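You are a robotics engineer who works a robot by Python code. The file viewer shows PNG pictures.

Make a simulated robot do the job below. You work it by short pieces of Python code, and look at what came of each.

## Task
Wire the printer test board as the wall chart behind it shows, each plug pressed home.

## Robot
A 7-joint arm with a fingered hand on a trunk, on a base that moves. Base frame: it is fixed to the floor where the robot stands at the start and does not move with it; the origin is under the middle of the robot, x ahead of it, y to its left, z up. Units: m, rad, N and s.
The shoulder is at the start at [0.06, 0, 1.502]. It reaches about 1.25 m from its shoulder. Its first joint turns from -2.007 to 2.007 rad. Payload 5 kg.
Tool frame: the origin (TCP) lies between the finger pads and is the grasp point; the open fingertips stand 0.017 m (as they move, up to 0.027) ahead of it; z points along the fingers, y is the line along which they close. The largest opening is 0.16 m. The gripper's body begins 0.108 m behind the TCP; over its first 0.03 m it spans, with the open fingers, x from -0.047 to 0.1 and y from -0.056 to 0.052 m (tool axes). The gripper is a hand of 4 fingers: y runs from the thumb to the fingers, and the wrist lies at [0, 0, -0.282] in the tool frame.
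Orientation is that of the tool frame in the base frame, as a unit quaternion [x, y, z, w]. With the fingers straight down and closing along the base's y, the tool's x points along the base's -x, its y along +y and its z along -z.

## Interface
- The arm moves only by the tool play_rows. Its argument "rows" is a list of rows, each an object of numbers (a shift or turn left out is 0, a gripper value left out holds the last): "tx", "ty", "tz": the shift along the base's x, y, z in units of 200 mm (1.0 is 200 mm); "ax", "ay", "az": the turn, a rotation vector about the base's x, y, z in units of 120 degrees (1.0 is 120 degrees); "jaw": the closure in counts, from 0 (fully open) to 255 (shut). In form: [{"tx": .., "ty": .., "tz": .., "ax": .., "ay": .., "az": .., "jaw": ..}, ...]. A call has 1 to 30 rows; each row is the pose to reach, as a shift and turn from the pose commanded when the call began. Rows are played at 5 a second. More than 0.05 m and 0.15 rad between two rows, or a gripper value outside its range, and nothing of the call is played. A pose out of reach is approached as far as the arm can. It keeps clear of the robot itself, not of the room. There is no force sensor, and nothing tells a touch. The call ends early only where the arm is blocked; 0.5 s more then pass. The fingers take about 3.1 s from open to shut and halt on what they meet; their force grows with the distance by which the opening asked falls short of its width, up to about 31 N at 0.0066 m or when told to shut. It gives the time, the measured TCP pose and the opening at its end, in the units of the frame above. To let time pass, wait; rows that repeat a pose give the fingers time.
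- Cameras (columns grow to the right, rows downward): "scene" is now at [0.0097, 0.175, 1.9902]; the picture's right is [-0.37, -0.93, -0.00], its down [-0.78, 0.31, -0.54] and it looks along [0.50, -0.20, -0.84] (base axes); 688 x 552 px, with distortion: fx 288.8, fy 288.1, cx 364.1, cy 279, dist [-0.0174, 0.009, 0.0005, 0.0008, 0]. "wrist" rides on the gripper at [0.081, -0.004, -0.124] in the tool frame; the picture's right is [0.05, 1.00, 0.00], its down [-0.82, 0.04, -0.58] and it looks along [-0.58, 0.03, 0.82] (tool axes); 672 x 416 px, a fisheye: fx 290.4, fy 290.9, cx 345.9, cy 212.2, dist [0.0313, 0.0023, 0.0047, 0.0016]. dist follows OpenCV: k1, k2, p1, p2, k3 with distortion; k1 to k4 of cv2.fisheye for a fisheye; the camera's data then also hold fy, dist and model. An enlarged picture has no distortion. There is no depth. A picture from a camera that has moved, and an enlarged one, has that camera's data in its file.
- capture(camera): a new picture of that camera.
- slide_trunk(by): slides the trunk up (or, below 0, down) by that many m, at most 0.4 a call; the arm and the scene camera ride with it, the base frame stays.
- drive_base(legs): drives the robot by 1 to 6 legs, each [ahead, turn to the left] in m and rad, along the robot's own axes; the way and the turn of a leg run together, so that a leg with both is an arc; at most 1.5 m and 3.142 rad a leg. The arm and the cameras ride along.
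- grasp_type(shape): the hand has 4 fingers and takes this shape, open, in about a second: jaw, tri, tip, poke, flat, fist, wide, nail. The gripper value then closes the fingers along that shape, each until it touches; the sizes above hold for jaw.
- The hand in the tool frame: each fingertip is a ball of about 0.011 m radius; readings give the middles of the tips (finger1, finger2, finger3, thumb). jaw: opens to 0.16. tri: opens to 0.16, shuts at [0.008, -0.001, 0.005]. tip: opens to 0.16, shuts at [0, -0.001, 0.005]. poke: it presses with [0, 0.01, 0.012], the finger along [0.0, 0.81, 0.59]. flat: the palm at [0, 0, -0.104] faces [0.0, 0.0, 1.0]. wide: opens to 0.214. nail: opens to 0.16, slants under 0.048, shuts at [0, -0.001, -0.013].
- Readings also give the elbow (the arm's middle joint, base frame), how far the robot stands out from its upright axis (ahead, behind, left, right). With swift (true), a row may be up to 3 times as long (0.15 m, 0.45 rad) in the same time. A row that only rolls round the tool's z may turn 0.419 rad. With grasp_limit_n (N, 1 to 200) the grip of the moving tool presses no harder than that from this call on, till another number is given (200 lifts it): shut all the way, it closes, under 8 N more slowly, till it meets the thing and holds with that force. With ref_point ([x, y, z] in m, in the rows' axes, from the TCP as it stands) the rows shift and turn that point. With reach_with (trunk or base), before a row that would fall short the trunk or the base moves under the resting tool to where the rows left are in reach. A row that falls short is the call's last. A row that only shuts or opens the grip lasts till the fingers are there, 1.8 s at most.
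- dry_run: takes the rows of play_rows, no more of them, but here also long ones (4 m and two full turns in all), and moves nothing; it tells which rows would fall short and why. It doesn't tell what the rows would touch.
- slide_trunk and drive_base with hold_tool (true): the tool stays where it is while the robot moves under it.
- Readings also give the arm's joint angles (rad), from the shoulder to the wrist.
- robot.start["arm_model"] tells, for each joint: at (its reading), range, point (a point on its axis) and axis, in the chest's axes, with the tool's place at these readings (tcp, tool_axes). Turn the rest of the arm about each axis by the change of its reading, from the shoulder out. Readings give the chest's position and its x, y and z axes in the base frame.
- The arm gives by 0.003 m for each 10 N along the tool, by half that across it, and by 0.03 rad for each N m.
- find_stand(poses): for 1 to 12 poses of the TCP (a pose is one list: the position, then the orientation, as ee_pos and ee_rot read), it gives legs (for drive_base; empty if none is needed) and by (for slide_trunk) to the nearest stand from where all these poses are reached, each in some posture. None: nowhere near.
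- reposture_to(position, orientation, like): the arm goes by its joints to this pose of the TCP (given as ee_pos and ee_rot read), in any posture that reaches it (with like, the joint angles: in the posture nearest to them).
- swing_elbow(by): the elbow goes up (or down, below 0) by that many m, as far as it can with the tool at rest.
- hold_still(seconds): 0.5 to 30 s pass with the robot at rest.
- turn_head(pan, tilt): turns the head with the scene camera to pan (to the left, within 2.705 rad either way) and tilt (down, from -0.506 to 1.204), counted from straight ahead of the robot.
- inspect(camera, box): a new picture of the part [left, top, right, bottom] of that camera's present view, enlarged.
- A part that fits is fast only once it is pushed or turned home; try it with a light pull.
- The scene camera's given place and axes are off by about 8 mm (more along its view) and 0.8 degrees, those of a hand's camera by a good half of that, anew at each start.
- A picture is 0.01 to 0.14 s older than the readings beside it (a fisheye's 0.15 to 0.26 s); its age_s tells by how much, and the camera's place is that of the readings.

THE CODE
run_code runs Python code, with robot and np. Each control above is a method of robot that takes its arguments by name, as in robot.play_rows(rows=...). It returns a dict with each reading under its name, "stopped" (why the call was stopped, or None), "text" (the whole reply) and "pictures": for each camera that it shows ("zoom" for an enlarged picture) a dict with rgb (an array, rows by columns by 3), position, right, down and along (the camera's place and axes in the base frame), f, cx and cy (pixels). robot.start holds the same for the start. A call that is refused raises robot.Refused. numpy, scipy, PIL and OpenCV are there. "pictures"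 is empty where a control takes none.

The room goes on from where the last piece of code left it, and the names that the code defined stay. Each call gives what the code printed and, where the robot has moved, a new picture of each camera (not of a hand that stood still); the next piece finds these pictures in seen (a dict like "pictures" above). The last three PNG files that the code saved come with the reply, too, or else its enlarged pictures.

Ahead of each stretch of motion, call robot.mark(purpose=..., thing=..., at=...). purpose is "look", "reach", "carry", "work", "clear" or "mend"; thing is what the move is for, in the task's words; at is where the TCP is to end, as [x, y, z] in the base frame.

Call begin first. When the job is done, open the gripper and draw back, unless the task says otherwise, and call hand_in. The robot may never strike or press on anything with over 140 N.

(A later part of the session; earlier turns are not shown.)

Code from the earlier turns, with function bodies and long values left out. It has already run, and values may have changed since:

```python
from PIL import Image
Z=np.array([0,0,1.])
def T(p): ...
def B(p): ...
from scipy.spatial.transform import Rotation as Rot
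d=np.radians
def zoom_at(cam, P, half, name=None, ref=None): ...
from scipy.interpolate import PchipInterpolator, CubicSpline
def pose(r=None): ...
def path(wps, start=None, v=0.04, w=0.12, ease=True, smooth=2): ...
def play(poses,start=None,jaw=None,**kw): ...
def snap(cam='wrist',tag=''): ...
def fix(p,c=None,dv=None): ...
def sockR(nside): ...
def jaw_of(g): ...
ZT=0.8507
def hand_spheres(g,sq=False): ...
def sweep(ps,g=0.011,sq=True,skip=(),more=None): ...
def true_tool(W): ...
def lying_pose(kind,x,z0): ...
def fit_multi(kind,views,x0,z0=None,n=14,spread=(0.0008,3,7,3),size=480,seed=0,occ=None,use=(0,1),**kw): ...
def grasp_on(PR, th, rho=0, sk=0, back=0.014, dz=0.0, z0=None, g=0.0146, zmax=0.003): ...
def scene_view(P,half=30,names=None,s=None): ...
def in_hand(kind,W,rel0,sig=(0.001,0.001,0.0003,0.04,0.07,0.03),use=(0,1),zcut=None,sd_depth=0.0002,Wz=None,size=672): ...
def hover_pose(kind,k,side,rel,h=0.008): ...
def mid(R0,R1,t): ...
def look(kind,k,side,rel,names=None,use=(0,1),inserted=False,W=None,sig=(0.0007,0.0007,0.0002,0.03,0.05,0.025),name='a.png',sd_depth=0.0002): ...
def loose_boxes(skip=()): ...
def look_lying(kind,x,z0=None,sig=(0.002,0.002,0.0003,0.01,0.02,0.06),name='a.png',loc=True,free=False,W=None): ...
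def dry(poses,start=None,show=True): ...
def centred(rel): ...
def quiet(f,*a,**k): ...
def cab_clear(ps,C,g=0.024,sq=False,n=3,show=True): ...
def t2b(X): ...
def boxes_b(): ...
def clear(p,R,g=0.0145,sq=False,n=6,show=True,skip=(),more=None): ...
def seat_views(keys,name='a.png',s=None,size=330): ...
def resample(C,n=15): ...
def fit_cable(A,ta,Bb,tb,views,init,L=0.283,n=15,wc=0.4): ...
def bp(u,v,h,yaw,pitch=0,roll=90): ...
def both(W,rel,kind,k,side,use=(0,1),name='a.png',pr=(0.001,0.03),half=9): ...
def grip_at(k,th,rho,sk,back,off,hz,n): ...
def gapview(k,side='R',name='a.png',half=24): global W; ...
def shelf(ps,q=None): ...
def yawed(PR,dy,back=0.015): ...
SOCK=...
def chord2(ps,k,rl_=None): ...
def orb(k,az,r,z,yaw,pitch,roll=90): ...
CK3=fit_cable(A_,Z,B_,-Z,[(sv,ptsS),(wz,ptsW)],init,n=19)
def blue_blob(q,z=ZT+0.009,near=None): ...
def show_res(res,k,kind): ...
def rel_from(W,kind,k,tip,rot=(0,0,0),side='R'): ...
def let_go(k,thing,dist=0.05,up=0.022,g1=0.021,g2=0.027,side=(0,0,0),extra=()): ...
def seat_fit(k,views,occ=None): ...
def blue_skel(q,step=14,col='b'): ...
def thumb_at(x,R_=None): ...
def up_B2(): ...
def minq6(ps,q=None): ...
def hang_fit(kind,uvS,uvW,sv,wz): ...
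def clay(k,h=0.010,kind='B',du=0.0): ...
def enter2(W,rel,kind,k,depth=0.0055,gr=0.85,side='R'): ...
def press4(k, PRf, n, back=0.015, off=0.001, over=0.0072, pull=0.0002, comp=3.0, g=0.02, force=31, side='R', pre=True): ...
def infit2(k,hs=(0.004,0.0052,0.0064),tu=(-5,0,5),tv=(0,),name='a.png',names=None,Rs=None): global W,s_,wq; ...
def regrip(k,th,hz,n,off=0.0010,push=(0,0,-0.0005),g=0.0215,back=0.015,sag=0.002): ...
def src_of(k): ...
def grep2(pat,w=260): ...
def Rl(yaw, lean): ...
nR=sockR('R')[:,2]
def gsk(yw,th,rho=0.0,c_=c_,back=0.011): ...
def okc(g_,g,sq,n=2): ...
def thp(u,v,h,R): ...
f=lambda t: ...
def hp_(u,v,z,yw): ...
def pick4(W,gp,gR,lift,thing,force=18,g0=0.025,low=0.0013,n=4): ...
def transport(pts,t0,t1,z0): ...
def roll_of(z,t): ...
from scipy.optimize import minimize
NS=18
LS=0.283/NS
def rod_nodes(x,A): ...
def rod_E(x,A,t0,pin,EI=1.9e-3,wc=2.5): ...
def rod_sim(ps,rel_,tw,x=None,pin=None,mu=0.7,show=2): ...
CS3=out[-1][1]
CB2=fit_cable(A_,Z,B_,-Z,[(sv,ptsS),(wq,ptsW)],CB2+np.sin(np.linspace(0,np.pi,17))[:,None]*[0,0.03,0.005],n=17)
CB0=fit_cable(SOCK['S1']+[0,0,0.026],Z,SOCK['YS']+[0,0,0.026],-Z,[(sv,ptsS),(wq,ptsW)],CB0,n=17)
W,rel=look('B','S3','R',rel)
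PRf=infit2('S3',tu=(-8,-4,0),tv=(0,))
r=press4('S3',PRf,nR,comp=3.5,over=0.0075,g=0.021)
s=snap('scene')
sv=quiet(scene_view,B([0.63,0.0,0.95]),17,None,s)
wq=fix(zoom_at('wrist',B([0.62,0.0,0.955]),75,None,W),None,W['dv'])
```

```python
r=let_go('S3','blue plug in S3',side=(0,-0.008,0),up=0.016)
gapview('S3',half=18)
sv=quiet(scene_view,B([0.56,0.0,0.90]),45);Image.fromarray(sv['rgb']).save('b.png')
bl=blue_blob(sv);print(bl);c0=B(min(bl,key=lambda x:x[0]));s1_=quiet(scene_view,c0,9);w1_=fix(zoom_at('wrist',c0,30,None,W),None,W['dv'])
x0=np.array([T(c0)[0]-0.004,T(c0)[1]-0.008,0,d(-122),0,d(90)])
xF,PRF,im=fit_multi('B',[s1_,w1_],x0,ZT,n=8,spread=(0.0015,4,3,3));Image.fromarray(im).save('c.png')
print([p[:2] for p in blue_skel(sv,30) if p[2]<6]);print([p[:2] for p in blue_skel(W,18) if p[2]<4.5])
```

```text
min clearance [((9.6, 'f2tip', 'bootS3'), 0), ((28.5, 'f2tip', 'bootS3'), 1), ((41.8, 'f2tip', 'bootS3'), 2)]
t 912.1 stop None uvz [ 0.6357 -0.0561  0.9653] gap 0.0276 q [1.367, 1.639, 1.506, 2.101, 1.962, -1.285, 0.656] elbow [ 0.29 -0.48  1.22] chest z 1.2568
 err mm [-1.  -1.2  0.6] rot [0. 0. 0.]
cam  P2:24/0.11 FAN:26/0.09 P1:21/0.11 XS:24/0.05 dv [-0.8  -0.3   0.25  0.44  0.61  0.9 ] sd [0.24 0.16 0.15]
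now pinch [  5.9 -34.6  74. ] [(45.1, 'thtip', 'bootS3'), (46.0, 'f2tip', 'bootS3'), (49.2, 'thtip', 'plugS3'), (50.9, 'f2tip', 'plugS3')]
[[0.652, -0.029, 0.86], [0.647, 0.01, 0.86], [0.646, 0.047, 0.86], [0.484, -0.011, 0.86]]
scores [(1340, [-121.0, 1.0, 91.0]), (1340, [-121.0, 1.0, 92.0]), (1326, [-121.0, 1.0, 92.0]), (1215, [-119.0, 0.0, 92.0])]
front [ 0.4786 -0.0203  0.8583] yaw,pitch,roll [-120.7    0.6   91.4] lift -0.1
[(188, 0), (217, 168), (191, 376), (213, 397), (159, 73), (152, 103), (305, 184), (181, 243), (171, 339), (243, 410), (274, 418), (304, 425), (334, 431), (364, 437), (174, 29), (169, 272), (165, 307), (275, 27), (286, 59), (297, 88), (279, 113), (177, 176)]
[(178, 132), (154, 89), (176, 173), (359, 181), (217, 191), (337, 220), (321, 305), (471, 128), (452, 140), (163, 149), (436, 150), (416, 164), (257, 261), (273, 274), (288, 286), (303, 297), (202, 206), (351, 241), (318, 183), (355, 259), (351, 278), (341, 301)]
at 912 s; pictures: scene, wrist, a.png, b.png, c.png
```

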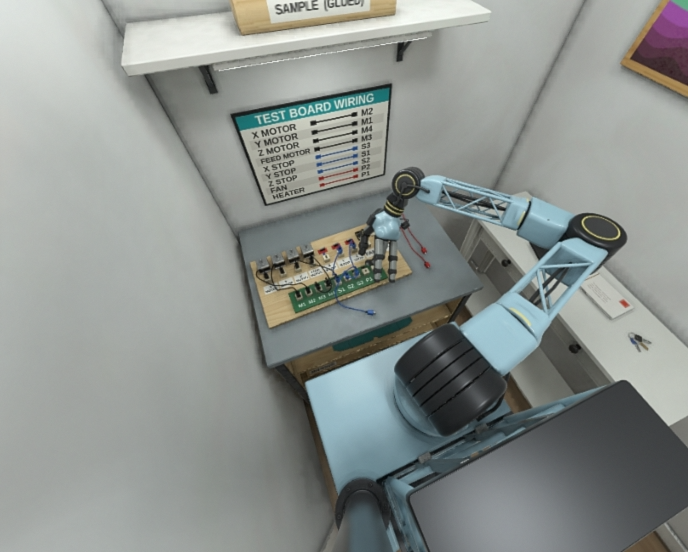

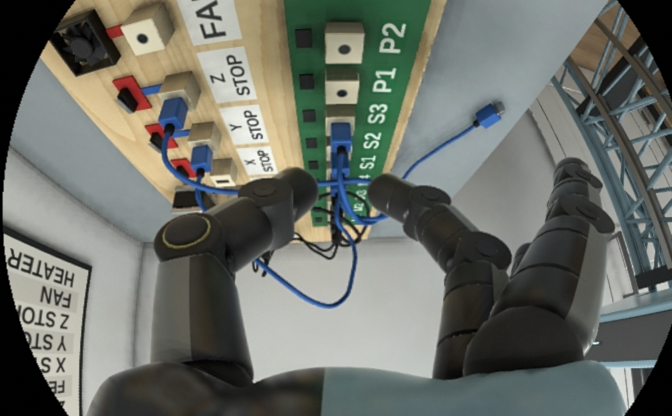

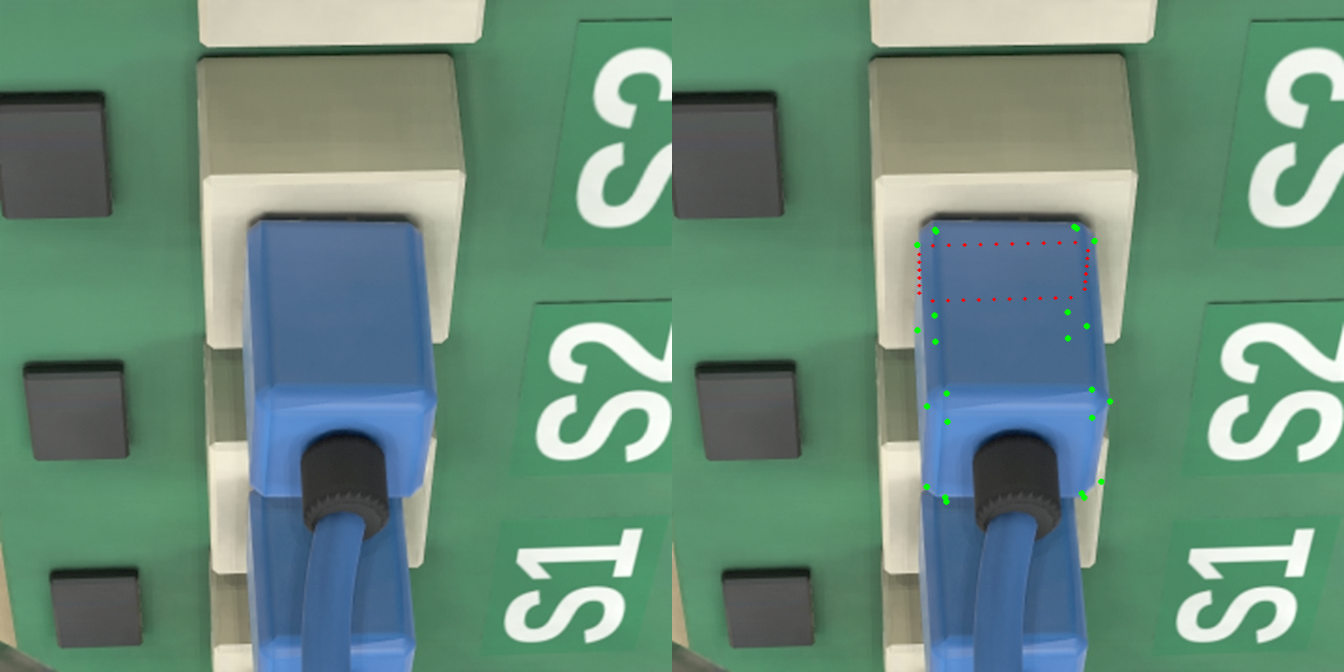

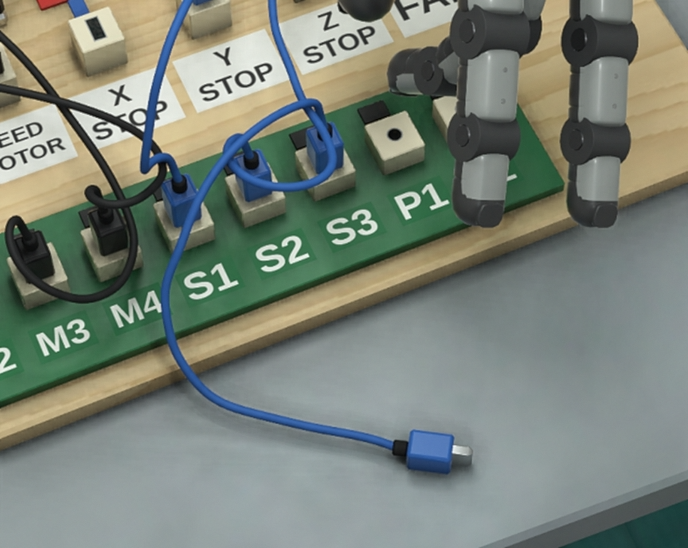

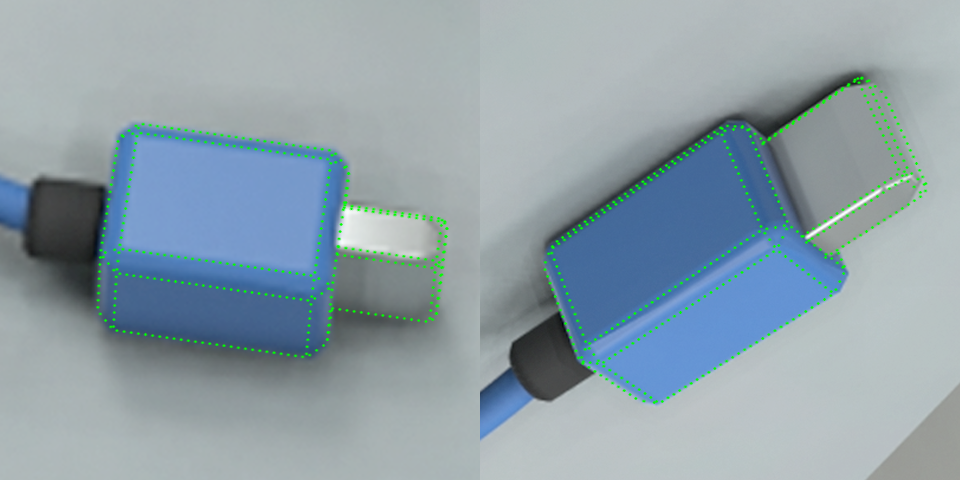

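```python
ptsS=[(217,168),(191,376),(213,397),(181,243),(171,339),(243,410),(274,418),(304,425),(334,431),(364,437),(169,272),(165,307),(279,113),(315,102),(240,140),(198,205)]
ptsW=[(471,128),(452,140),(436,150),(416,164),(404,185),(372,220),(352,216),(343,195)]
A_=SOCK['S3']+[0,0,0.026];B_=T(PRF[0]-PRF[1][:,0]*0.026)
CB3=fit_cable(A_,Z,B_,T(PRF[1][:,0]),[(sv,ptsS),(fix(W,None,W['dv']),ptsW)],CS3[:-1]-[0,0,0.005]);print(np.round(CB3,3))
PV=yawed(PRF,18,0.012);gp,gR=grasp_on(PV,d(33),0,0,back=0.012,g=0.0142);rl=(gR.T@(PV[0]-gp),gR.T@PV[1]);rel=rl
clear(gp,gR,0.012,True,more=loose_boxes());clear(gp,gR,0.025,False,more=loose_boxes())
clear(*hover_pose('B','XS','R',rl,-0.005),0.012,True);g2=grip_at('XS',29,0,0,0.015,0.0012,-0.002,sockR('R')[:,1]);clear(*g2,0.012,True,n=7);clear(*g2,0.021,False,n=7)
for C_ in (CB0,CB2,CK3): cab_clear([g2],C_,0.021,False,1)
p0,R0=pose()
w=[(B([0.555,-0.062,0.98]),mid(R0,gR,0.33)),(gp+B([0.002,-0.014,0.07]),mid(R0,gR,0.8)),(gp+Z*0.02,gR)]
ps=path(w);ps+=[ps[-1]];sweep(ps,0.026,False,more=loose_boxes());o=cab_clear(ps+[(gp,gR)],CB3,0.026,False,2);o2=cab_clear(ps+[(gp,gR)],CB0,0.026,False,1);Q=minq6(ps);print(np.round(Q[-1],2),Q[:,3].max(),Q[:,5].max(),Q[:,5].min());shelf(ps);print(dry(ps))
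```

```text
cost 6.3
[[ 0.63  -0.019  0.913]
 [ 0.632 -0.015  0.933]
 [ 0.627  0.002  0.944]
 [ 0.619  0.021  0.946]
 [ 0.61   0.038  0.943]
 [ 0.599  0.053  0.935]
 [ 0.588  0.066  0.924]
 [ 0.577  0.077  0.91 ]
 [ 0.564  0.081  0.896]
 [ 0.55   0.078  0.881]
 [ 0.538  0.068  0.869]
 [ 0.526  0.052  0.863]
 [ 0.515  0.035  0.861]
 [ 0.504  0.018  0.86 ]
 [ 0.492  0.002  0.859]]
  pinch over axis mm 4.2, finger3 over table mm -16.8, hand elevation 34
   [(0.1, 'thtip', 'table'), (0.3, 'f2tip', 'table'), (2.8, 'f3pip', 'table'), (13.7, 'thpip', 'board'), (19.8, 'thpip', 'pcb'), (28.8, 'body', 'board')]
   [(0.1, 'f2tip', 'table'), (0.2, 'thtip', 'table'), (2.4, 'f3pip', 'table'), (11.4, 'thpip', 'board'), (16.1, 'thpip', 'pcb'), (28.8, 'body', 'board')]
   [(5.6, 'thtip', 'XS'), (6.0, 'f2tip', 'XS'), (7.0, 'f1tip', 'leverZS'), (8.8, 'f1tip', 'ZS'), (9.9, 'f1tip', 'swZS'), (10.0, 'f3tip', 'plugZS')]
   [(2.7, 'thtip', 'XS'), (3.4, 'f2tip', 'XS'), (6.8, 'f1tip', 'ZS'), (7.9, 'thm', 'bootFM'), (8.2, 'thdip', 'plugFM'), (8.5, 'f1tip', 'leverZS'), (8.9, 'f1tip', 'board')]
   [(4.9, 'thdip', 'plugFM'), (5.2, 'thdip', 'bootFM'), (5.2, 'thtip', 'XS'), (5.5, 'f2dip', 'plugYS'), (6.1, 'f2tip', 'XS'), (6.3, 'f2dip', 'bootYS'), (11.6, 'f1tip', 'leverZS')]
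  cable [(np.float64(7.4), 0, 'f2m', [0.745, 0.002, 0.924])]
  cable [(np.float64(-8.5), 0, 'f3dip', [0.741, -0.048, 0.94])]
  cable [(np.float64(34.1), 0, 'thdip', [0.707, 0.114, 0.929])]
  min clearance [((20.1, 'f2tip', 'table'), 14), ((20.1, 'f2tip', 'table'), 15), ((26.6, 'thtip', 'table'), 13)]
  cable [(np.float64(10.1), 16, 'thtip', [0.492, 0.002, 0.859]), (np.float64(20.3), 14, 'thtip', [0.492, 0.002, 0.859])]
  cable [(np.float64(51.0), 12, 'body', [0.614, 0.07, 0.967])]
[ 0.36  1.41  0.92  2.25  1.75 -1.84  2.08  0.  ] 2.480493086425589 -1.2882737538387532 -1.8356105123543434
  shelf (with 5 cm for brackets) 0.110  left wall 0.087
True
at 912 s; pictures: scene, wrist
```

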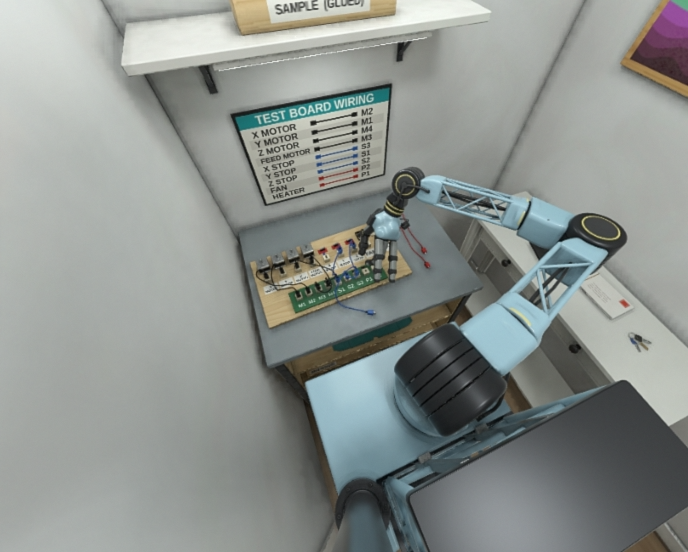

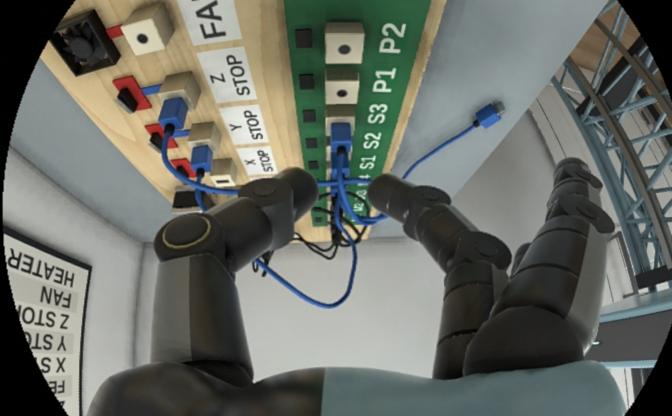

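```python
gp,gR=grasp_on(PV,d(34.5),0,0,back=0.012,g=0.0142)
w=[(B([0.555,-0.062,0.98]),mid(R0,gR,0.33)),(gp+B([0.002,-0.014,0.07]),mid(R0,gR,0.8)),(gp+Z*0.02,gR)]
ps=path(w);ps+=[ps[-1]]
if dry(ps):
    robot.mark(purpose='reach',thing='blue lead, plug for X STOP',at=list(gp))
    play(ps,None,jaw_of(0.026))
    W,xF,PRF=look_lying('B',xF,sig=(0.001,0.001,0.0003,0.02,0.03,0.04))
    P,R=true_tool(W);print('tool-gp',np.round(T(P-gp)*1000,1))
```

```text
pinch over axis mm 4.2, finger3 over table mm -15.9, hand elevation 35
t 915.5 stop None uvz [ 0.4839 -0.0056  0.8852] gap 0.0246 q [0.297, 1.33, 0.855, 2.258, 1.78, -1.719, 2.066] elbow [ 0.63 -0.11  1.35] chest z 1.26
 err mm [-0.6  0.1 -0.3] rot [-0.0084 -0.0012  0.0009]
cam  P1:25/0.12 P2:23/0.11 FAN:20/0.14 dv [-0.57 -1.56 -0.02  0.77  2.53 -0.43] sd [0.24 0.31 0.53]
search 0.70 (next 0.68) [ -0.2   0.5   0.2 -21.9   6.7  23.7]
search 0.72 (next -) [ 0.   0.   0.1 -2.8 -0.8  3.2]
plug front [ 0.4782 -0.02    0.858 ] yaw,pitch,roll [-120.4   -0.9   90. ] lift mm -0.5
tool-gp [-0.4  1.  21.8]
at 916 s; pictures: scene, wrist, a.png
```

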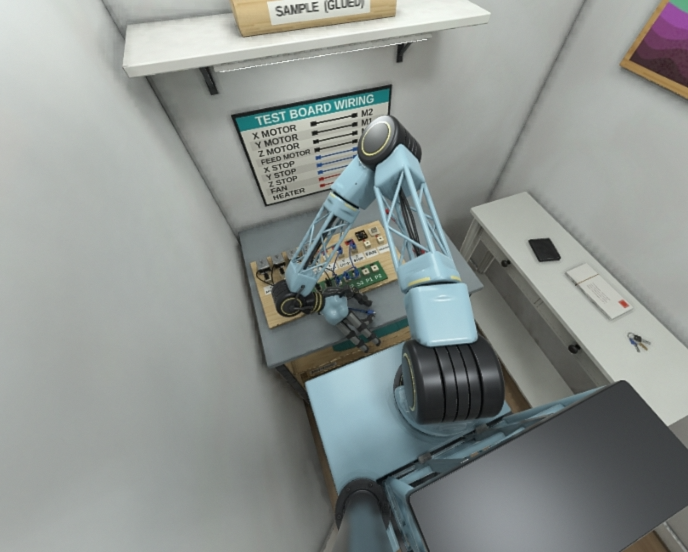

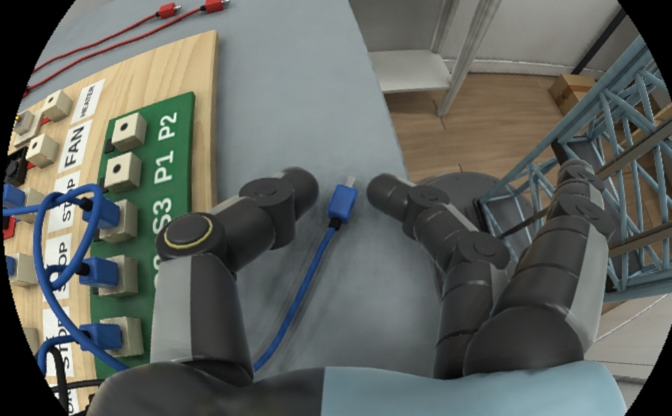

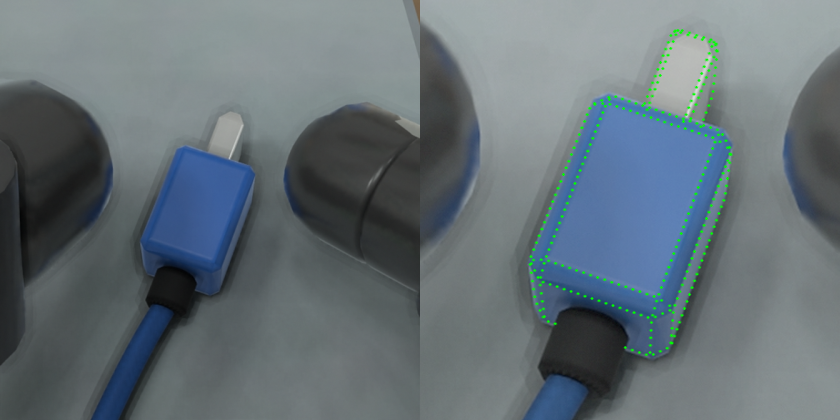

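```python
xF[4]=0;xF[5]=d(90);PRF=lying_pose('B',xF,ZT)
PV=yawed(PRF,17,0.012);gp,gR=grasp_on(PV,d(34.5),0,0,back=0.0118,g=0.0142);rl=(gR.T@(PV[0]-gp),gR.T@PV[1]);rel=rl
lift=[(gp+Z*0.004,gR),(gp+Z*0.018+B([0,-0.004,0]),gR),bp(0.483,-0.041,0.048,-99,5)]
r=pick4(W,gp,gR,lift+[lift[-1]],'blue lead, plug for X STOP',low=0.002);print(r['fingertips'])
W=snap();rel2,im=in_hand('B',W,centred(rl),sd_depth=0.002);Image.fromarray(im).save('a.png')
```

```text
pinch over axis mm 4.8, finger3 over table mm -12.8, hand elevation 35
t 919.3 stop None uvz [ 0.4845 -0.0259  0.907 ] gap 0.0094 q [0.347, 1.208, 0.852, 2.36, 1.733, -1.604, 1.97] elbow [ 0.61 -0.13  1.41] chest z 1.2594
 err mm [ 0.1 -0.2 -0.8] rot [ 0.0054 -0.0022  0.0076]
[[0.0295, 0.1045, 0.0006], [-0.0004, 0.0115, 0.0066], [-0.0297, 0.0952, 0.0045], [-0.0005, -0.0201, 0.0042]]
search 0.57 (next 0.54) [ -0.9  -2.4  -0.2 -17.2   1.3 -39.7]
d [ 0.1   0.1  -0.14  8.78  3.3   3.55] depth -0.17 rms 0.31 n 131
 theta 32.4 rho 89.5 skew 0.2  pinch in plug mm [-10.9   5.    2. ] tip in tool [ 7.71 -3.36 26.42]
at 919 s; pictures: scene, wrist, a.png
```

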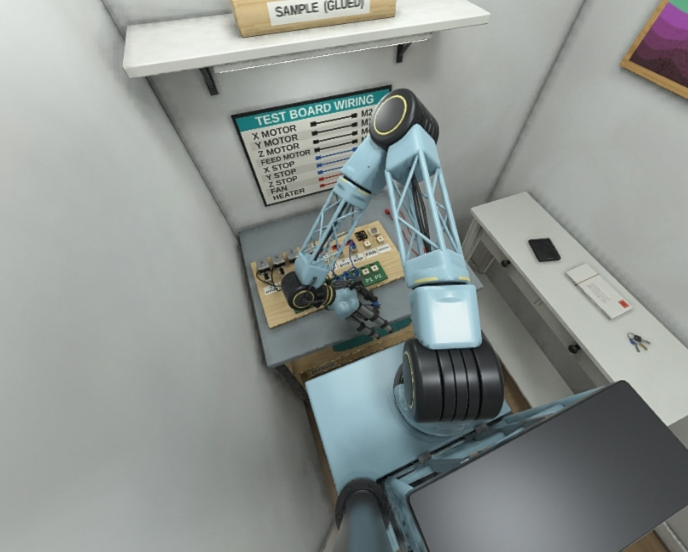

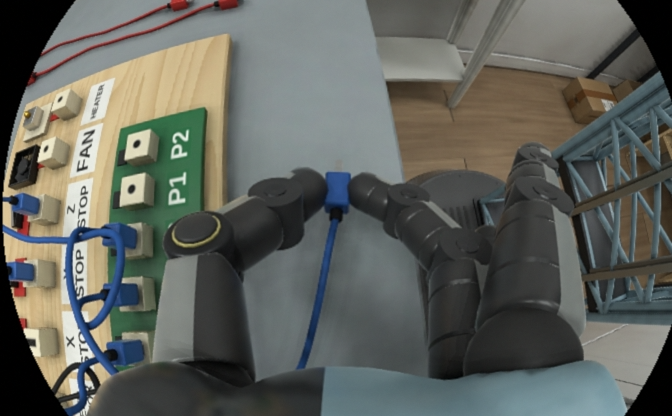

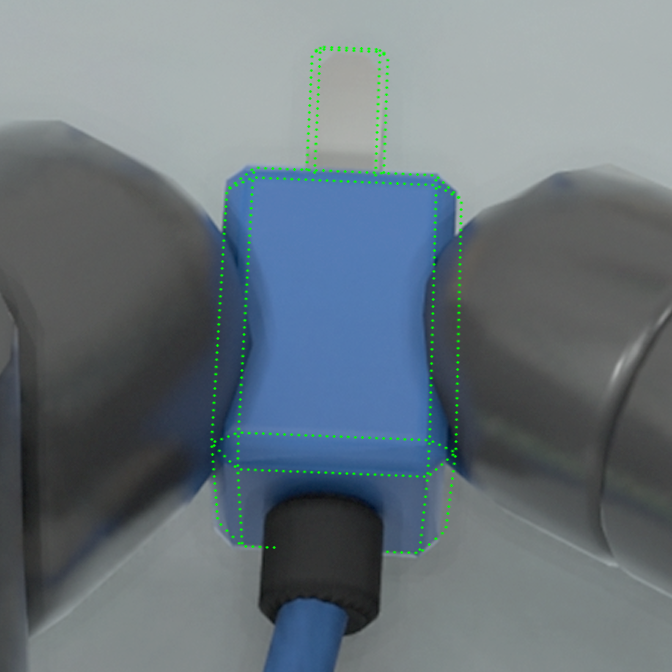

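```python
rl=rel=rel2
def hol(Dp,z):
    for a,b in zip(Dp[:-1],Dp[1:]):
        c=np.cross(a,b);z=z+np.cross(c,z)+np.cross(c,np.cross(c,z))/(1+a@b)
    return z
def rod2_E(x,A,t0,z0,Bb,t1,z1,ref,EI=1.9e-3,GJ=1.5e-3,wc=2.5):
    Dr=x.reshape(-1,3);nr=np.linalg.norm(Dr,axis=1)[:,None];D=Dr/nr;X=np.r_[[A],A+np.cumsum(D*LS,0)];Dp=np.r_[[t0],D,[t1]];df=np.diff(Dp,axis=0);kk=np.full(NS+1,EI/LS);kk[0]*=2;kk[-1]*=2
    E=0.5*(kk*(df**2).sum(1)).sum();g_=np.zeros_like(Dp);g_[1:]+=kk[:,None]*df;g_[:-1]-=kk[:,None]*df;gD=g_[1:-1]
    z=hol(Dp,z0);a=np.arctan2(np.cross(z,z1)@t1,z@z1);a+=np.pi*np.round((ref-a)/np.pi);E+=0.5*GJ/0.283*a*a
    kb=2*np.cross(Dp[:-1],Dp[1:])/(1+(Dp[:-1]*Dp[1:]).sum(1))[:,None];gD=gD+SG*GJ/0.283*a*(kb[:-1]+kb[1:])/2
    gX=np.zeros_like(X);E+=wc*LS*X[1:,2].sum();gX[1:,2]+=wc*LS
    fl=np.where((X[:,0]>0.565)&(X[:,1]>-0.22),0.869,ZT+0.002);pen=np.maximum(fl-X[:,2],0);E+=1000*(pen**2).sum();gX[:,2]-=2000*pen
    e=X[-1]-Bb;E+=1000*e@e;gX[-1]+=2000*e
    gD=gD+np.cumsum(gX[:0:-1],0)[::-1]*LS;g=(gD-D*(gD*D).sum(1)[:,None])/nr
    return (E+0.005*((nr-1)**2).sum())*100,(g+0.01*(nr-1)*D).ravel()*100,a,X,2000*np.linalg.norm(e)
def rod2(ps,k,rel_,X0,tw0,Rk=None,g=0.012,show=2,arches=()):
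    Rk=sockR('R') if Rk is None else Rk;A=SOCK[k]+[0,0,0.026];z0=T(Rk[:,2]);Xr=resample(np.array(X0),NS+1);x=np.diff(Xr,axis=0);x=(x/np.linalg.norm(x,axis=1)[:,None]).ravel();ref=d(tw0);out=[];off=None
    nm,c,rad=hand_spheres(g,True)
    for i,(p,R) in enumerate(ps):
        Rp=R@rel_[1];Bb=T(p+R@rel_[0]-Rp[:,0]*0.026);t1=T(Rp[:,0]);z1=T(Rp[:,2])
        if off is None: a=rod2_E(x,A,Z,z0,Bb,t1,z1,ref)[2];off=ref-a
        z1=Rot.from_rotvec(t1*off).as_matrix()@z1
        x=minimize(lambda y:rod2_E(y,A,Z,z0,Bb,t1,z1,ref)[:2],x,jac=True,method='L-BFGS-B',options=dict(maxiter=700,ftol=1e-13,gtol=1e-6)).x
        _,_,ref,X,F=rod2_E(x,A,Z,z0,Bb,t1,z1,ref);Xd=CubicSpline(np.arange(len(X)),X)(np.linspace(0,len(X)-2.2,70))
        H=T(p+c@R.T);Dm=np.linalg.norm(H[:,None]-Xd[None],axis=2)-rad[:,None]-0.002;a_,b_=np.unravel_index(Dm.argmin(),Dm.shape)
        ar=[]
        for C_ in arches:
            Cd=CubicSpline(np.arange(len(C_)),C_)(np.linspace(0,len(C_)-1,70));Dh=np.linalg.norm(Xd[:,None,:2]-Cd[None,:,:2],axis=2);m=Dh<0.004
            ar.append(round(float((Xd[:,None,2]-Cd[None,:,2])[m].min()*1000)) if m.any() else None)
        out.append(X)
        if show and(i%show==0 or i==len(ps)-1): print(i,np.round(T(p+R@rel_[0]),3),'twist %.0f'%np.degrees(ref),'F/W %.1f'%F,'hand %.0f %s'%(Dm.min()*1000,nm[a_]),'top',np.round(X[X[:,2].argmax()],3),'over',ar)
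    return out
SG=1;xt=np.random.RandomState(0).randn(NS,3)*0.3+[0,0,1];xt=xt.ravel();ar=(np.array([0.5,0,1.]),Z,np.array([1.,0,0]),np.array([0.5,0,1.26]),Z,np.array([0,1.,0]),1.5)
for SG in (1,-1):
    E0,g0=rod2_E(xt,*ar)[:2];dx=np.random.RandomState(1).randn(NS*3)*1e-6;print(SG,(rod2_E(xt+dx,*ar)[0]-E0)/(g0@dx))
```

```text
1 1.0000052896080516
-1 0.9946126275984665
at 919 s; pictures: none, as the robot has not moved
```

```python
SG=1
hv=hover_pose('B','XS','R',rl,0.014)
w1=[orb('S3',220,0.174,0.945,-99,19),orb('S3',242,0.205,0.98,-94,36),orb('S3',270,0.215,0.995,-74,45),orb('S3',298,0.214,1.002,-42,47),orb('S3',326,0.208,1.015,-8,50),orb('S3',355,0.198,1.03,20,54),orb('S3',22,0.188,1.035,34,60)]
w2=[orb('S3',34,0.168,1.005,22,72),bp(0.752,0.061,0.10,6,85),hv]
ps1=path(w1);ps2=path(w2,ps1[-1],v=0.03);al=ps1+ps2;print(len(ps1),len(ps2))
print(chord2(al,'S3'));Q=minq6(al);print(np.round(Q[::6],2));shelf(al);sweep(al,0.014,True,more=loose_boxes());cab_clear(al,CB0,0.014,True,2);cab_clear(al,CB2,0.014,True,1)
out=rod2([pose()]+al,'S3',rl,CB3,40,arches=(CB2,CB0));print(np.round(out[-1][::2],3))
```

```text
27 9
[0.142 0.144 0.154 0.169 0.185 0.198 0.206 0.213 0.216 0.213 0.212 0.212 0.214 0.218 0.221 0.222 0.222 0.221 0.221 0.222 0.223 0.225 0.224 0.22
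 0.217 0.217 0.218 0.213 0.203 0.193 0.181 0.17  0.158 0.147 0.14  0.138]
[[ 0.41  1.17  0.87  2.4   1.71 -1.58  1.94  0.  ]
 [ 1.28  0.86  1.18  2.42  1.63 -1.09  0.99  0.  ]
 [ 1.25  1.02  1.26  2.12  1.71 -1.06  0.1   0.  ]
 [ 1.1   1.15  1.33  1.91  1.79 -1.14 -0.63  0.  ]
 [ 0.83  1.21  1.39  1.79  1.89 -1.33 -1.17  0.  ]
 [ 0.63  1.25  1.28  1.68  2.07 -1.51 -0.96  0.  ]]
  shelf (with 5 cm for brackets) 0.035  left wall 0.145
  min clearance [((12.6, 'f1tip', 'plugZS'), 35), ((17.0, 'f1tip', 'plugZS'), 34), ((32.8, 'f1tip', 'bootZS'), 33)]
  cable [(np.float64(11.2), 35, 'f2dip', [0.741, 0.004, 0.934]), (np.float64(14.6), 34, 'f2dip', [0.738, 0.005, 0.941])]
  cable [(np.float64(-6.6), 34, 'f3tip', [0.732, -0.045, 0.95])]
0 [ 0.486 -0.04   0.897] twist 74 F/W 0.4 hand 6 body top [0.602 0.038 0.969] over [14, None]
2 [ 0.489 -0.09   0.924] twist 109 F/W 0.5 hand 16 body top [0.584 0.034 0.981] over [19, None]
4 [ 0.503 -0.151  0.955] twist 172 F/W 0.5 hand 21 thdip top [ 0.55  -0.006  1.003] over [17, None]
6 [ 0.533 -0.2    0.98 ] twist 229 F/W 0.4 hand 21 thdip top [ 0.556 -0.079  1.029] over [-20, None]
8 [ 0.59  -0.231  0.991] twist 258 F/W 0.4 hand 20 thdip top [ 0.589 -0.124  1.037] over [-47, None]
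10 [ 0.645 -0.231  0.996] twist 276 F/W 0.4 hand 20 thdip top [ 0.625 -0.144  1.044] over [-47, None]
12 [ 0.688 -0.22   0.999] twist 287 F/W 0.4 hand 20 thdip top [ 0.651 -0.14   1.047] over [-46, None]
14 [ 0.727 -0.209  1.002] twist 296 F/W 0.4 hand 20 thdip top [ 0.675 -0.138  1.048] over [-50, None]
16 [ 0.76  -0.19   1.006] twist 305 F/W 0.4 hand 20 thdip top [ 0.707 -0.142  1.05 ] over [-50, None]
18 [ 0.788 -0.159  1.011] twist 314 F/W 0.5 hand 19 thdip top [ 0.726 -0.122  1.056] over [-50, None]
20 [ 0.809 -0.124  1.017] twist 323 F/W 0.5 hand 19 thdip top [ 0.742 -0.099  1.062] over [-50, None]
22 [ 0.826 -0.079  1.025] twist 335 F/W 0.5 hand 19 thdip top [ 0.757 -0.067  1.068] over [-46, None]
24 [ 0.824 -0.026  1.031] twist 347 F/W 0.5 hand 19 thdip top [ 0.756 -0.027  1.076] over [None, None]
26 [0.808 0.039 1.034] twist 364 F/W 0.5 hand 18 thdip top [0.759 0.027 1.081] over [None, 29]
28 [0.797 0.058 1.031] twist 368 F/W 0.5 hand 19 thdip top [0.75  0.047 1.08 ] over [None, 8]
30 [0.771 0.075 1.008] twist 361 F/W 0.4 hand 18 thdip top [0.716 0.079 1.065] over [None, -23]
32 [0.759 0.068 0.979] twist 340 F/W 0.4 hand 18 thdip top [0.718 0.087 1.044] over [None, -40]
34 [0.749 0.059 0.939] twist 330 F/W 0.4 hand 18 thdip top [0.716 0.096 1.013] over [None, -51]
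36 [0.744 0.057 0.91 ] twist 384 F/W 0.5 hand 19 thdip top [0.71  0.084 1.009] over [None, -39]
[[ 0.63  -0.019  0.913]
 [ 0.633 -0.009  0.942]
 [ 0.639  0.015  0.962]
 [ 0.646  0.043  0.976]
 [ 0.657  0.068  0.99 ]
 [ 0.679  0.084  1.005]
 [ 0.71   0.084  1.009]
 [ 0.734  0.071  0.995]
 [ 0.744  0.06   0.968]
 [ 0.744  0.057  0.936]]
at 919 s; pictures: none, as the robot has not moved
```

```python
ps2+=[ps2[-1]]
if dry(al):
    robot.mark(purpose='carry',thing='blue lead plug to X STOP',at=list(hover_pose('B','XS','R',rl,0.0)[0]))
    r=play(ps1)
    ft=np.array(r['fingertips']);print(ft[1,1]-ft[3,1])
    W=snap();sv=quiet(scene_view,B([0.70,0.02,0.96]),45);Image.fromarray(sv['rgb']).save('b.png')
    rel2,im=in_hand('B',W,rl,sd_depth=0.001);Image.fromarray(im).save('a.png')
```

```text
t 925.3 stop None uvz [0.8035 0.0485 1.051 ] gap 0.0102 q [0.724, 1.086, 1.267, 1.787, 2.026, -1.246, -1.251] elbow [ 0.51 -0.27  1.48] chest z 1.2595
 err mm [-1.5  0.5 -0.9] rot [-0.003   0.0014 -0.0015]
0.0316
search 0.60 (next 0.58) [ -0.   -0.8  -0.1 -25.4 -41.4  -2.6]
d [-0.1   0.13  0.16 28.67  8.82  3.53] depth 0.19 rms 0.52 n 158
 theta 32.5 rho 88.4 skew -1.6  pinch in plug mm [-10.9   5.    2.7] tip in tool [ 7.73 -3.35 26.46]
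at 925 s; pictures: scene, wrist, b.png, a.png
```

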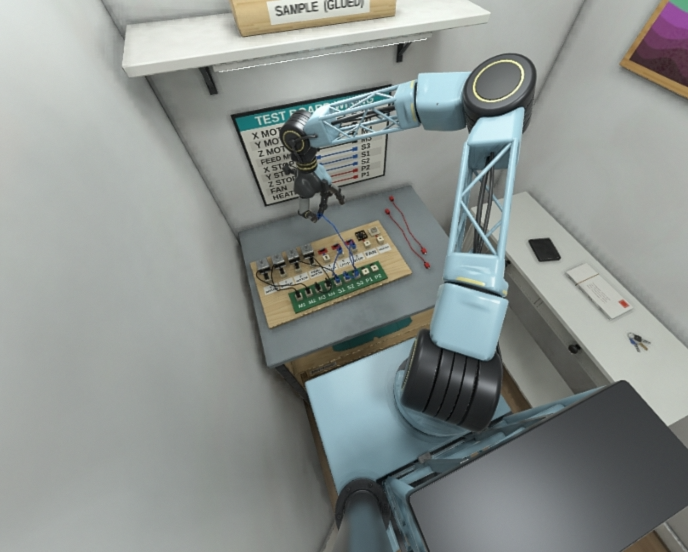

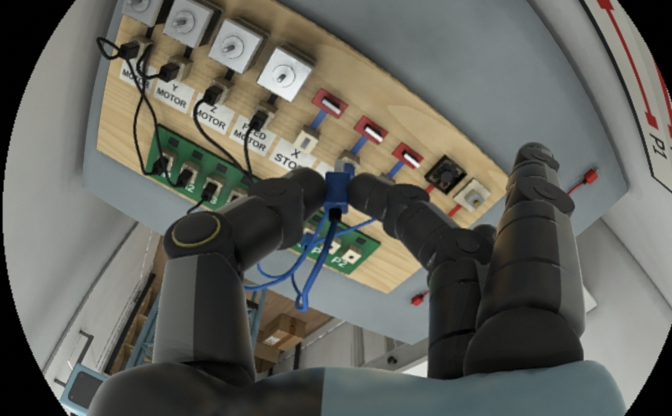

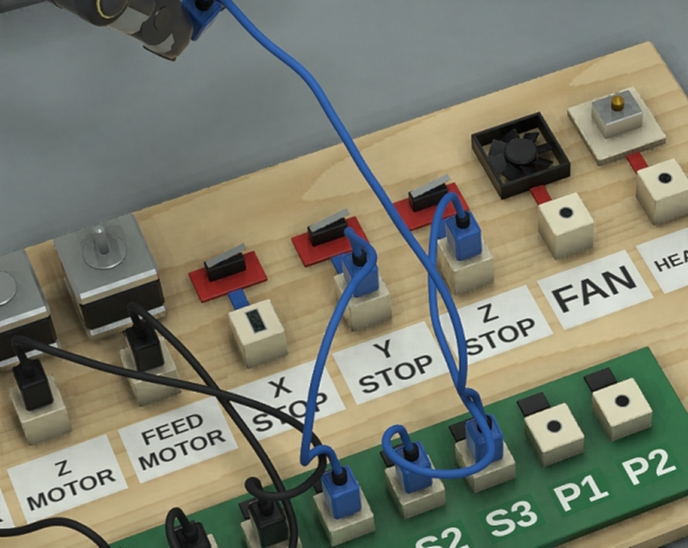

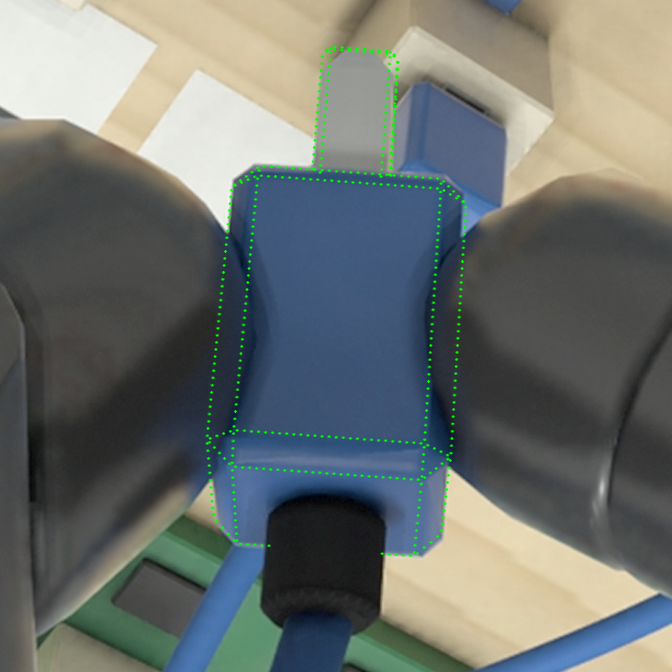

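```python
r=play(ps2,ps1[-1]);print(r['fingertips'])
sv=quiet(scene_view,B([0.70,0.02,0.93]),42);Image.fromarray(sv['rgb']).save('b.png')
W,rel=look('B','XS','R',rel);rel_b=both(W,rel,'B','XS','R',name='c.png',pr=(0.002,0.05))
```

```text
t 927.9 stop None uvz [0.7521 0.0546 0.9229] gap 0.0104 q [0.524, 1.304, 1.025, 1.497, 2.304, -1.504, -0.897] elbow [ 0.59 -0.21  1.37] chest z 1.2595
 err mm [ 0.3  0.8 -2.6] rot [-0.0051 -0.0014  0.0037]
[[0.0295, 0.1045, 0.0006], [-0.0004, 0.0115, 0.0066], [-0.0301, 0.0937, 0.0046], [0.0, -0.0192, 0.0045]]
search 0.57 (next -) [ -0.   -0.1   0.  -11.3   6.9 -15.5]
d [ 0.17  0.   -0.17 -0.56 -1.83 -6.71] depth -0.24 rms 0.56 n 139
 theta 31.1 rho 88.7 skew 0.5  pinch in plug mm [-10.8   4.8   2.1] tip in tool [ 7.33 -3.54 26.42]
cam  XS:28/0.05 HEAT:16/0.08 dv [-0.32 -0.54 -1.55  0.18 -0.1   2.34] sd [0.32 0.35 0.39]
tip - socket mm [ 1.26 -0.47 11.96] front [ 1.46 -0.47 20.96] rot err deg [-0.03  1.27  0.91]
 theta 30.8 rho 89.0 skew 1.0  pinch in plug mm [-11.   5.   2.] tip in tool [ 7.07 -3.68 26.66]
tip - socket mm [ 0.93 -0.37 11.89] front [ 1.19 -0.44 20.89] rot err deg [ 0.45  1.67 -0.08]
at 929 s; pictures: scene, wrist, b.png, a.png, c.png
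```

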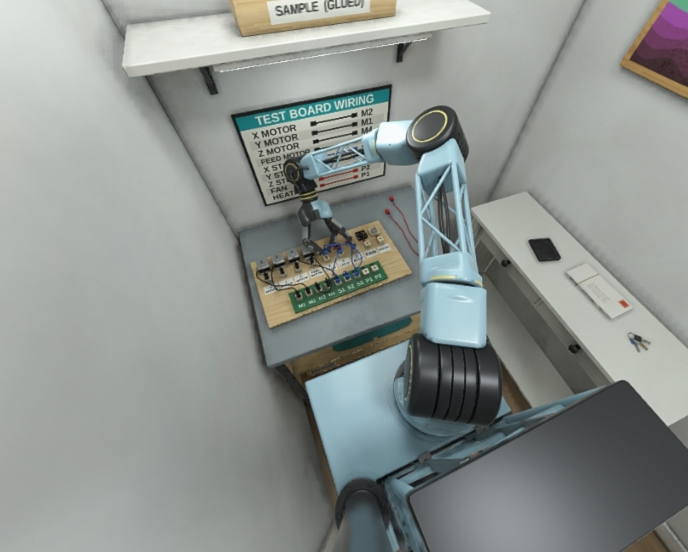

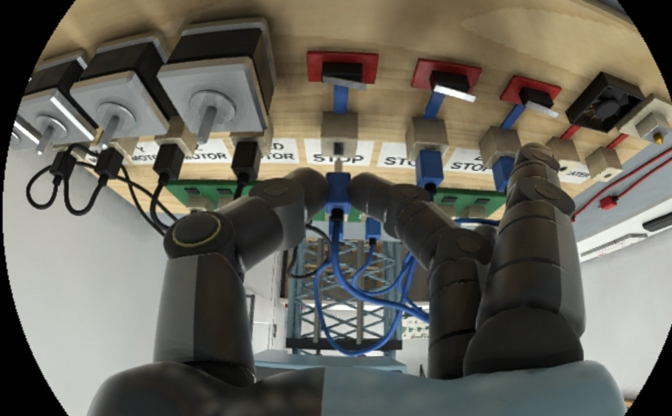

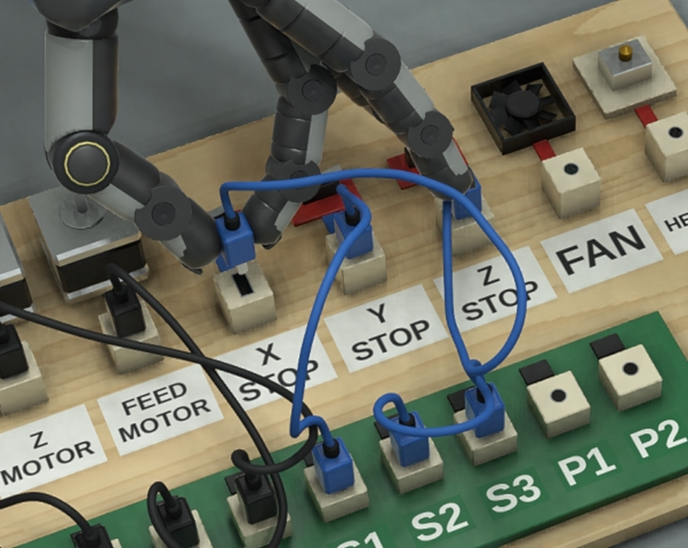

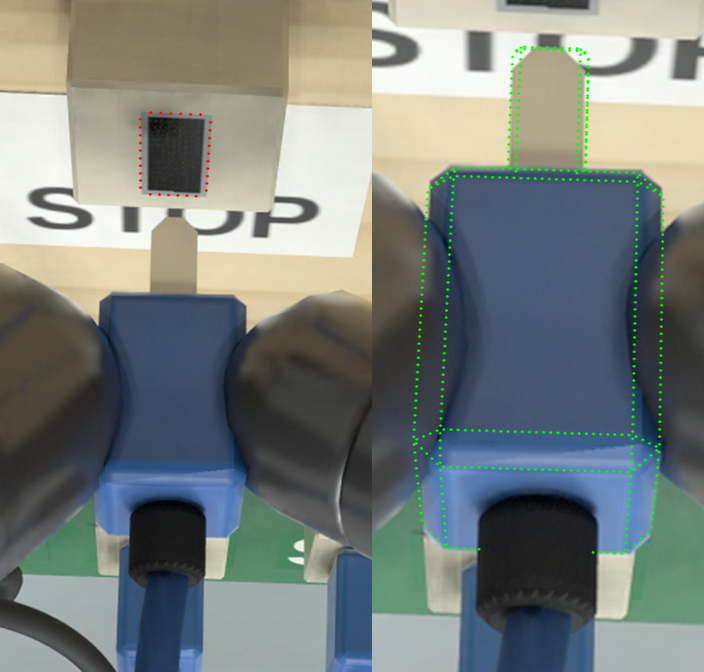

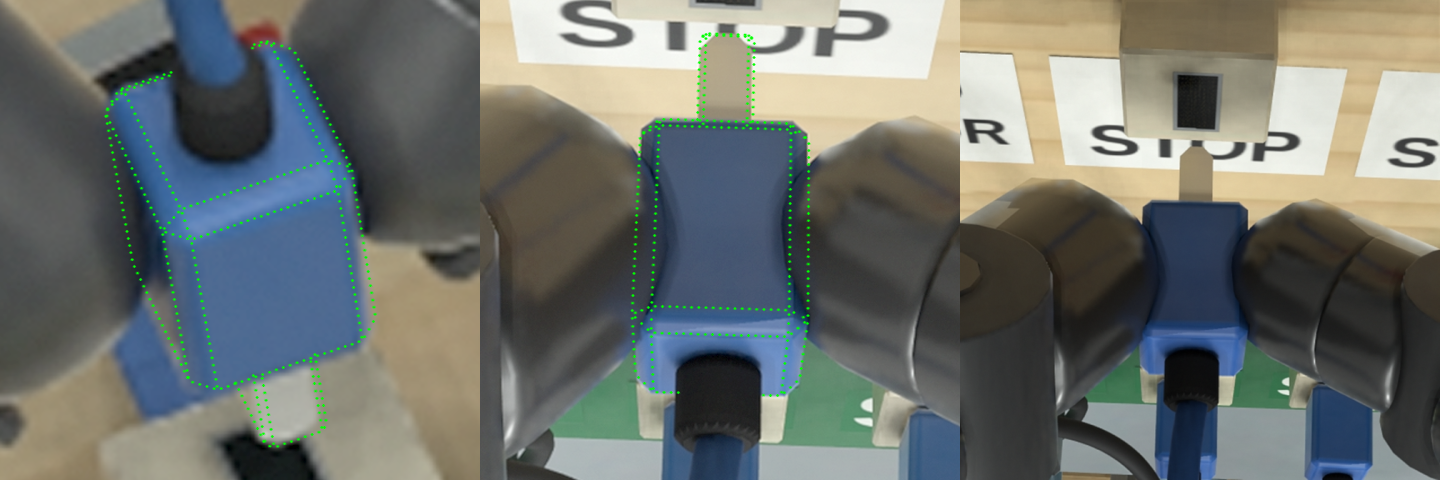

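```python
rel=rel_from(W,'B','XS',(1.0,-0.4,11.9),(0.3,1.5,0.4))
P,R=true_tool(W);ft=np.array(W['rd']['fingertips']);bx=boxes_b()
def boxd(x,k):
    lo,hi=bx[k];y=t2b(x[None])[0];q=np.maximum(np.array(lo)-y,y-np.array(hi));return np.linalg.norm(np.maximum(q,0))
for k in ('leverZS','swZS','ZS','plugZS'): print(k,np.round(bx[k],4).tolist())
for dz in (-0.016,-0.018,-0.020):
    for j,n_ in ((0,'f1'),(2,'f3')):
        x=T(P+R@ft[j])+[-0.001,0.0004,dz];print(dz,n_,np.round(x,4),np.round(t2b(x[None])[0],4),{k:round((boxd(x,k)-0.0107)*1000,1) for k in ('leverZS','swZS','ZS','plugZS','bootZS')})
wq=fix(zoom_at('wrist',B([0.775,-0.052,0.885]),60,None,W),None,W['dv']);im=wq['rgb'].copy()
Image.fromarray(im).save('a.png')
```

```text
theta 30.9 rho 88.9 skew 0.9  pinch in plug mm [-10.9   5.    2.1] tip in tool [ 7.13 -3.64 26.61]
leverZS [[0.8013, -0.0745, 0.8], [0.8113, -0.0505, 0.8826]]
swZS [[0.7953, -0.0795, 0.8], [0.8153, -0.0435, 0.8696]]
ZS [[0.7443, -0.0725, 0.8], [0.7663, -0.0505, 0.8874]]
plugZS [[0.7479, -0.0686, 0.8074], [0.7627, -0.0544, 0.9074]]
-0.016 f1 [ 0.7801 -0.0501  0.8919] [ 0.7876 -0.0579  0.8919] {'leverZS': np.float64(5.9), 'swZS': np.float64(12.9), 'ZS': np.float64(11.1), 'plugZS': np.float64(14.2), 'bootZS': np.float64(17.6)}
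-0.016 f3 [ 0.7273 -0.0407  0.9204] [ 0.7353 -0.0462  0.9204] {'leverZS': np.float64(65.5), 'swZS': np.float64(67.9), 'ZS': np.float64(23.8), 'plugZS': np.float64(9.2), 'bootZS': np.float64(9.5)}
-0.018 f1 [ 0.7801 -0.0501  0.8899] [ 0.7876 -0.0579  0.8899] {'leverZS': np.float64(4.8), 'swZS': np.float64(11.0), 'ZS': np.float64(10.8), 'plugZS': np.float64(14.2), 'bootZS': np.float64(17.6)}
-0.018 f3 [ 0.7273 -0.0407  0.9184] [ 0.7353 -0.0462  0.9184] {'leverZS': np.float64(64.5), 'swZS': np.float64(66.6), 'ZS': np.float64(21.9), 'plugZS': np.float64(7.9), 'bootZS': np.float64(9.1)}
-0.02 f1 [ 0.7801 -0.0501  0.8879] [ 0.7876 -0.0579  0.8879] {'leverZS': np.float64(4.0), 'swZS': np.float64(9.2), 'ZS': np.float64(10.6), 'plugZS': np.float64(14.2), 'bootZS': np.float64(17.6)}
-0.02 f3 [ 0.7273 -0.0407  0.9164] [ 0.7353 -0.0462  0.9164] {'leverZS': np.float64(63.6), 'swZS': np.float64(65.4), 'ZS': np.float64(20.0), 'plugZS': np.float64(6.8), 'bootZS': np.float64(8.9)}
at 929 s; pictures: a.png
```

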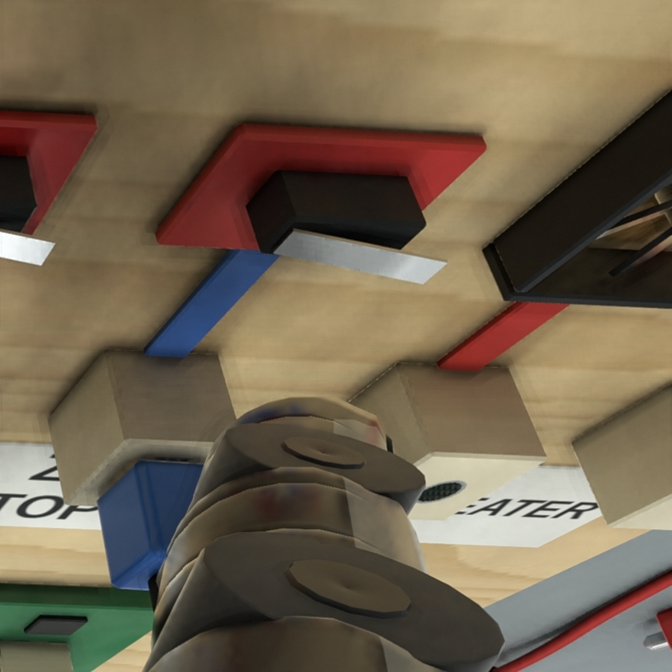

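```python
robot.mark(purpose='work',thing='blue plug into X STOP',at=list(hover_pose('B','XS','R',rel,-0.009)[0]))
r=enter2(W,rel,'B','XS',depth=0.006);print(r['fingertips'])
PRf=infit2('XS',tu=(0,),tv=(0,4))
```

```text
tip - socket mm [ 1.  -0.4 11.9] front [ 1.24 -0.45 20.9 ] rot err deg [0.3 1.5 0.4]
t 930.9 stop None uvz [0.7522 0.0539 0.9087] gap 0.0092 q [0.525, 1.314, 1.014, 1.511, 2.285, -1.47, -0.881] elbow [ 0.59 -0.21  1.36] chest z 1.2595
[[0.0308, 0.1054, 0.001], [-0.0004, 0.0115, 0.0066], [-0.0296, 0.095, 0.0057], [0.0, -0.0192, 0.0045]]
cam  XS:21/0.06 HEAT:15/0.07 dv [-0.58 -0.24 -0.82  0.14 -0.17  0.69] sd [0.31 0.32 0.39]
[ 46. 304. -42.] front [ 1.5 -0.4  7. ] rot [1.  0.4 1. ]
[ 74. 233.   0.] front [-0.2 -0.1  4.2] rot [-2.1 -5.8 -0.3]
[ 46. 304. -43.] front [ 1.5 -0.4  7. ] rot [1.  0.4 1.1]
pinch [ 5.7 -2.1 17. ]
at 931 s; pictures: scene, wrist, a.png
```

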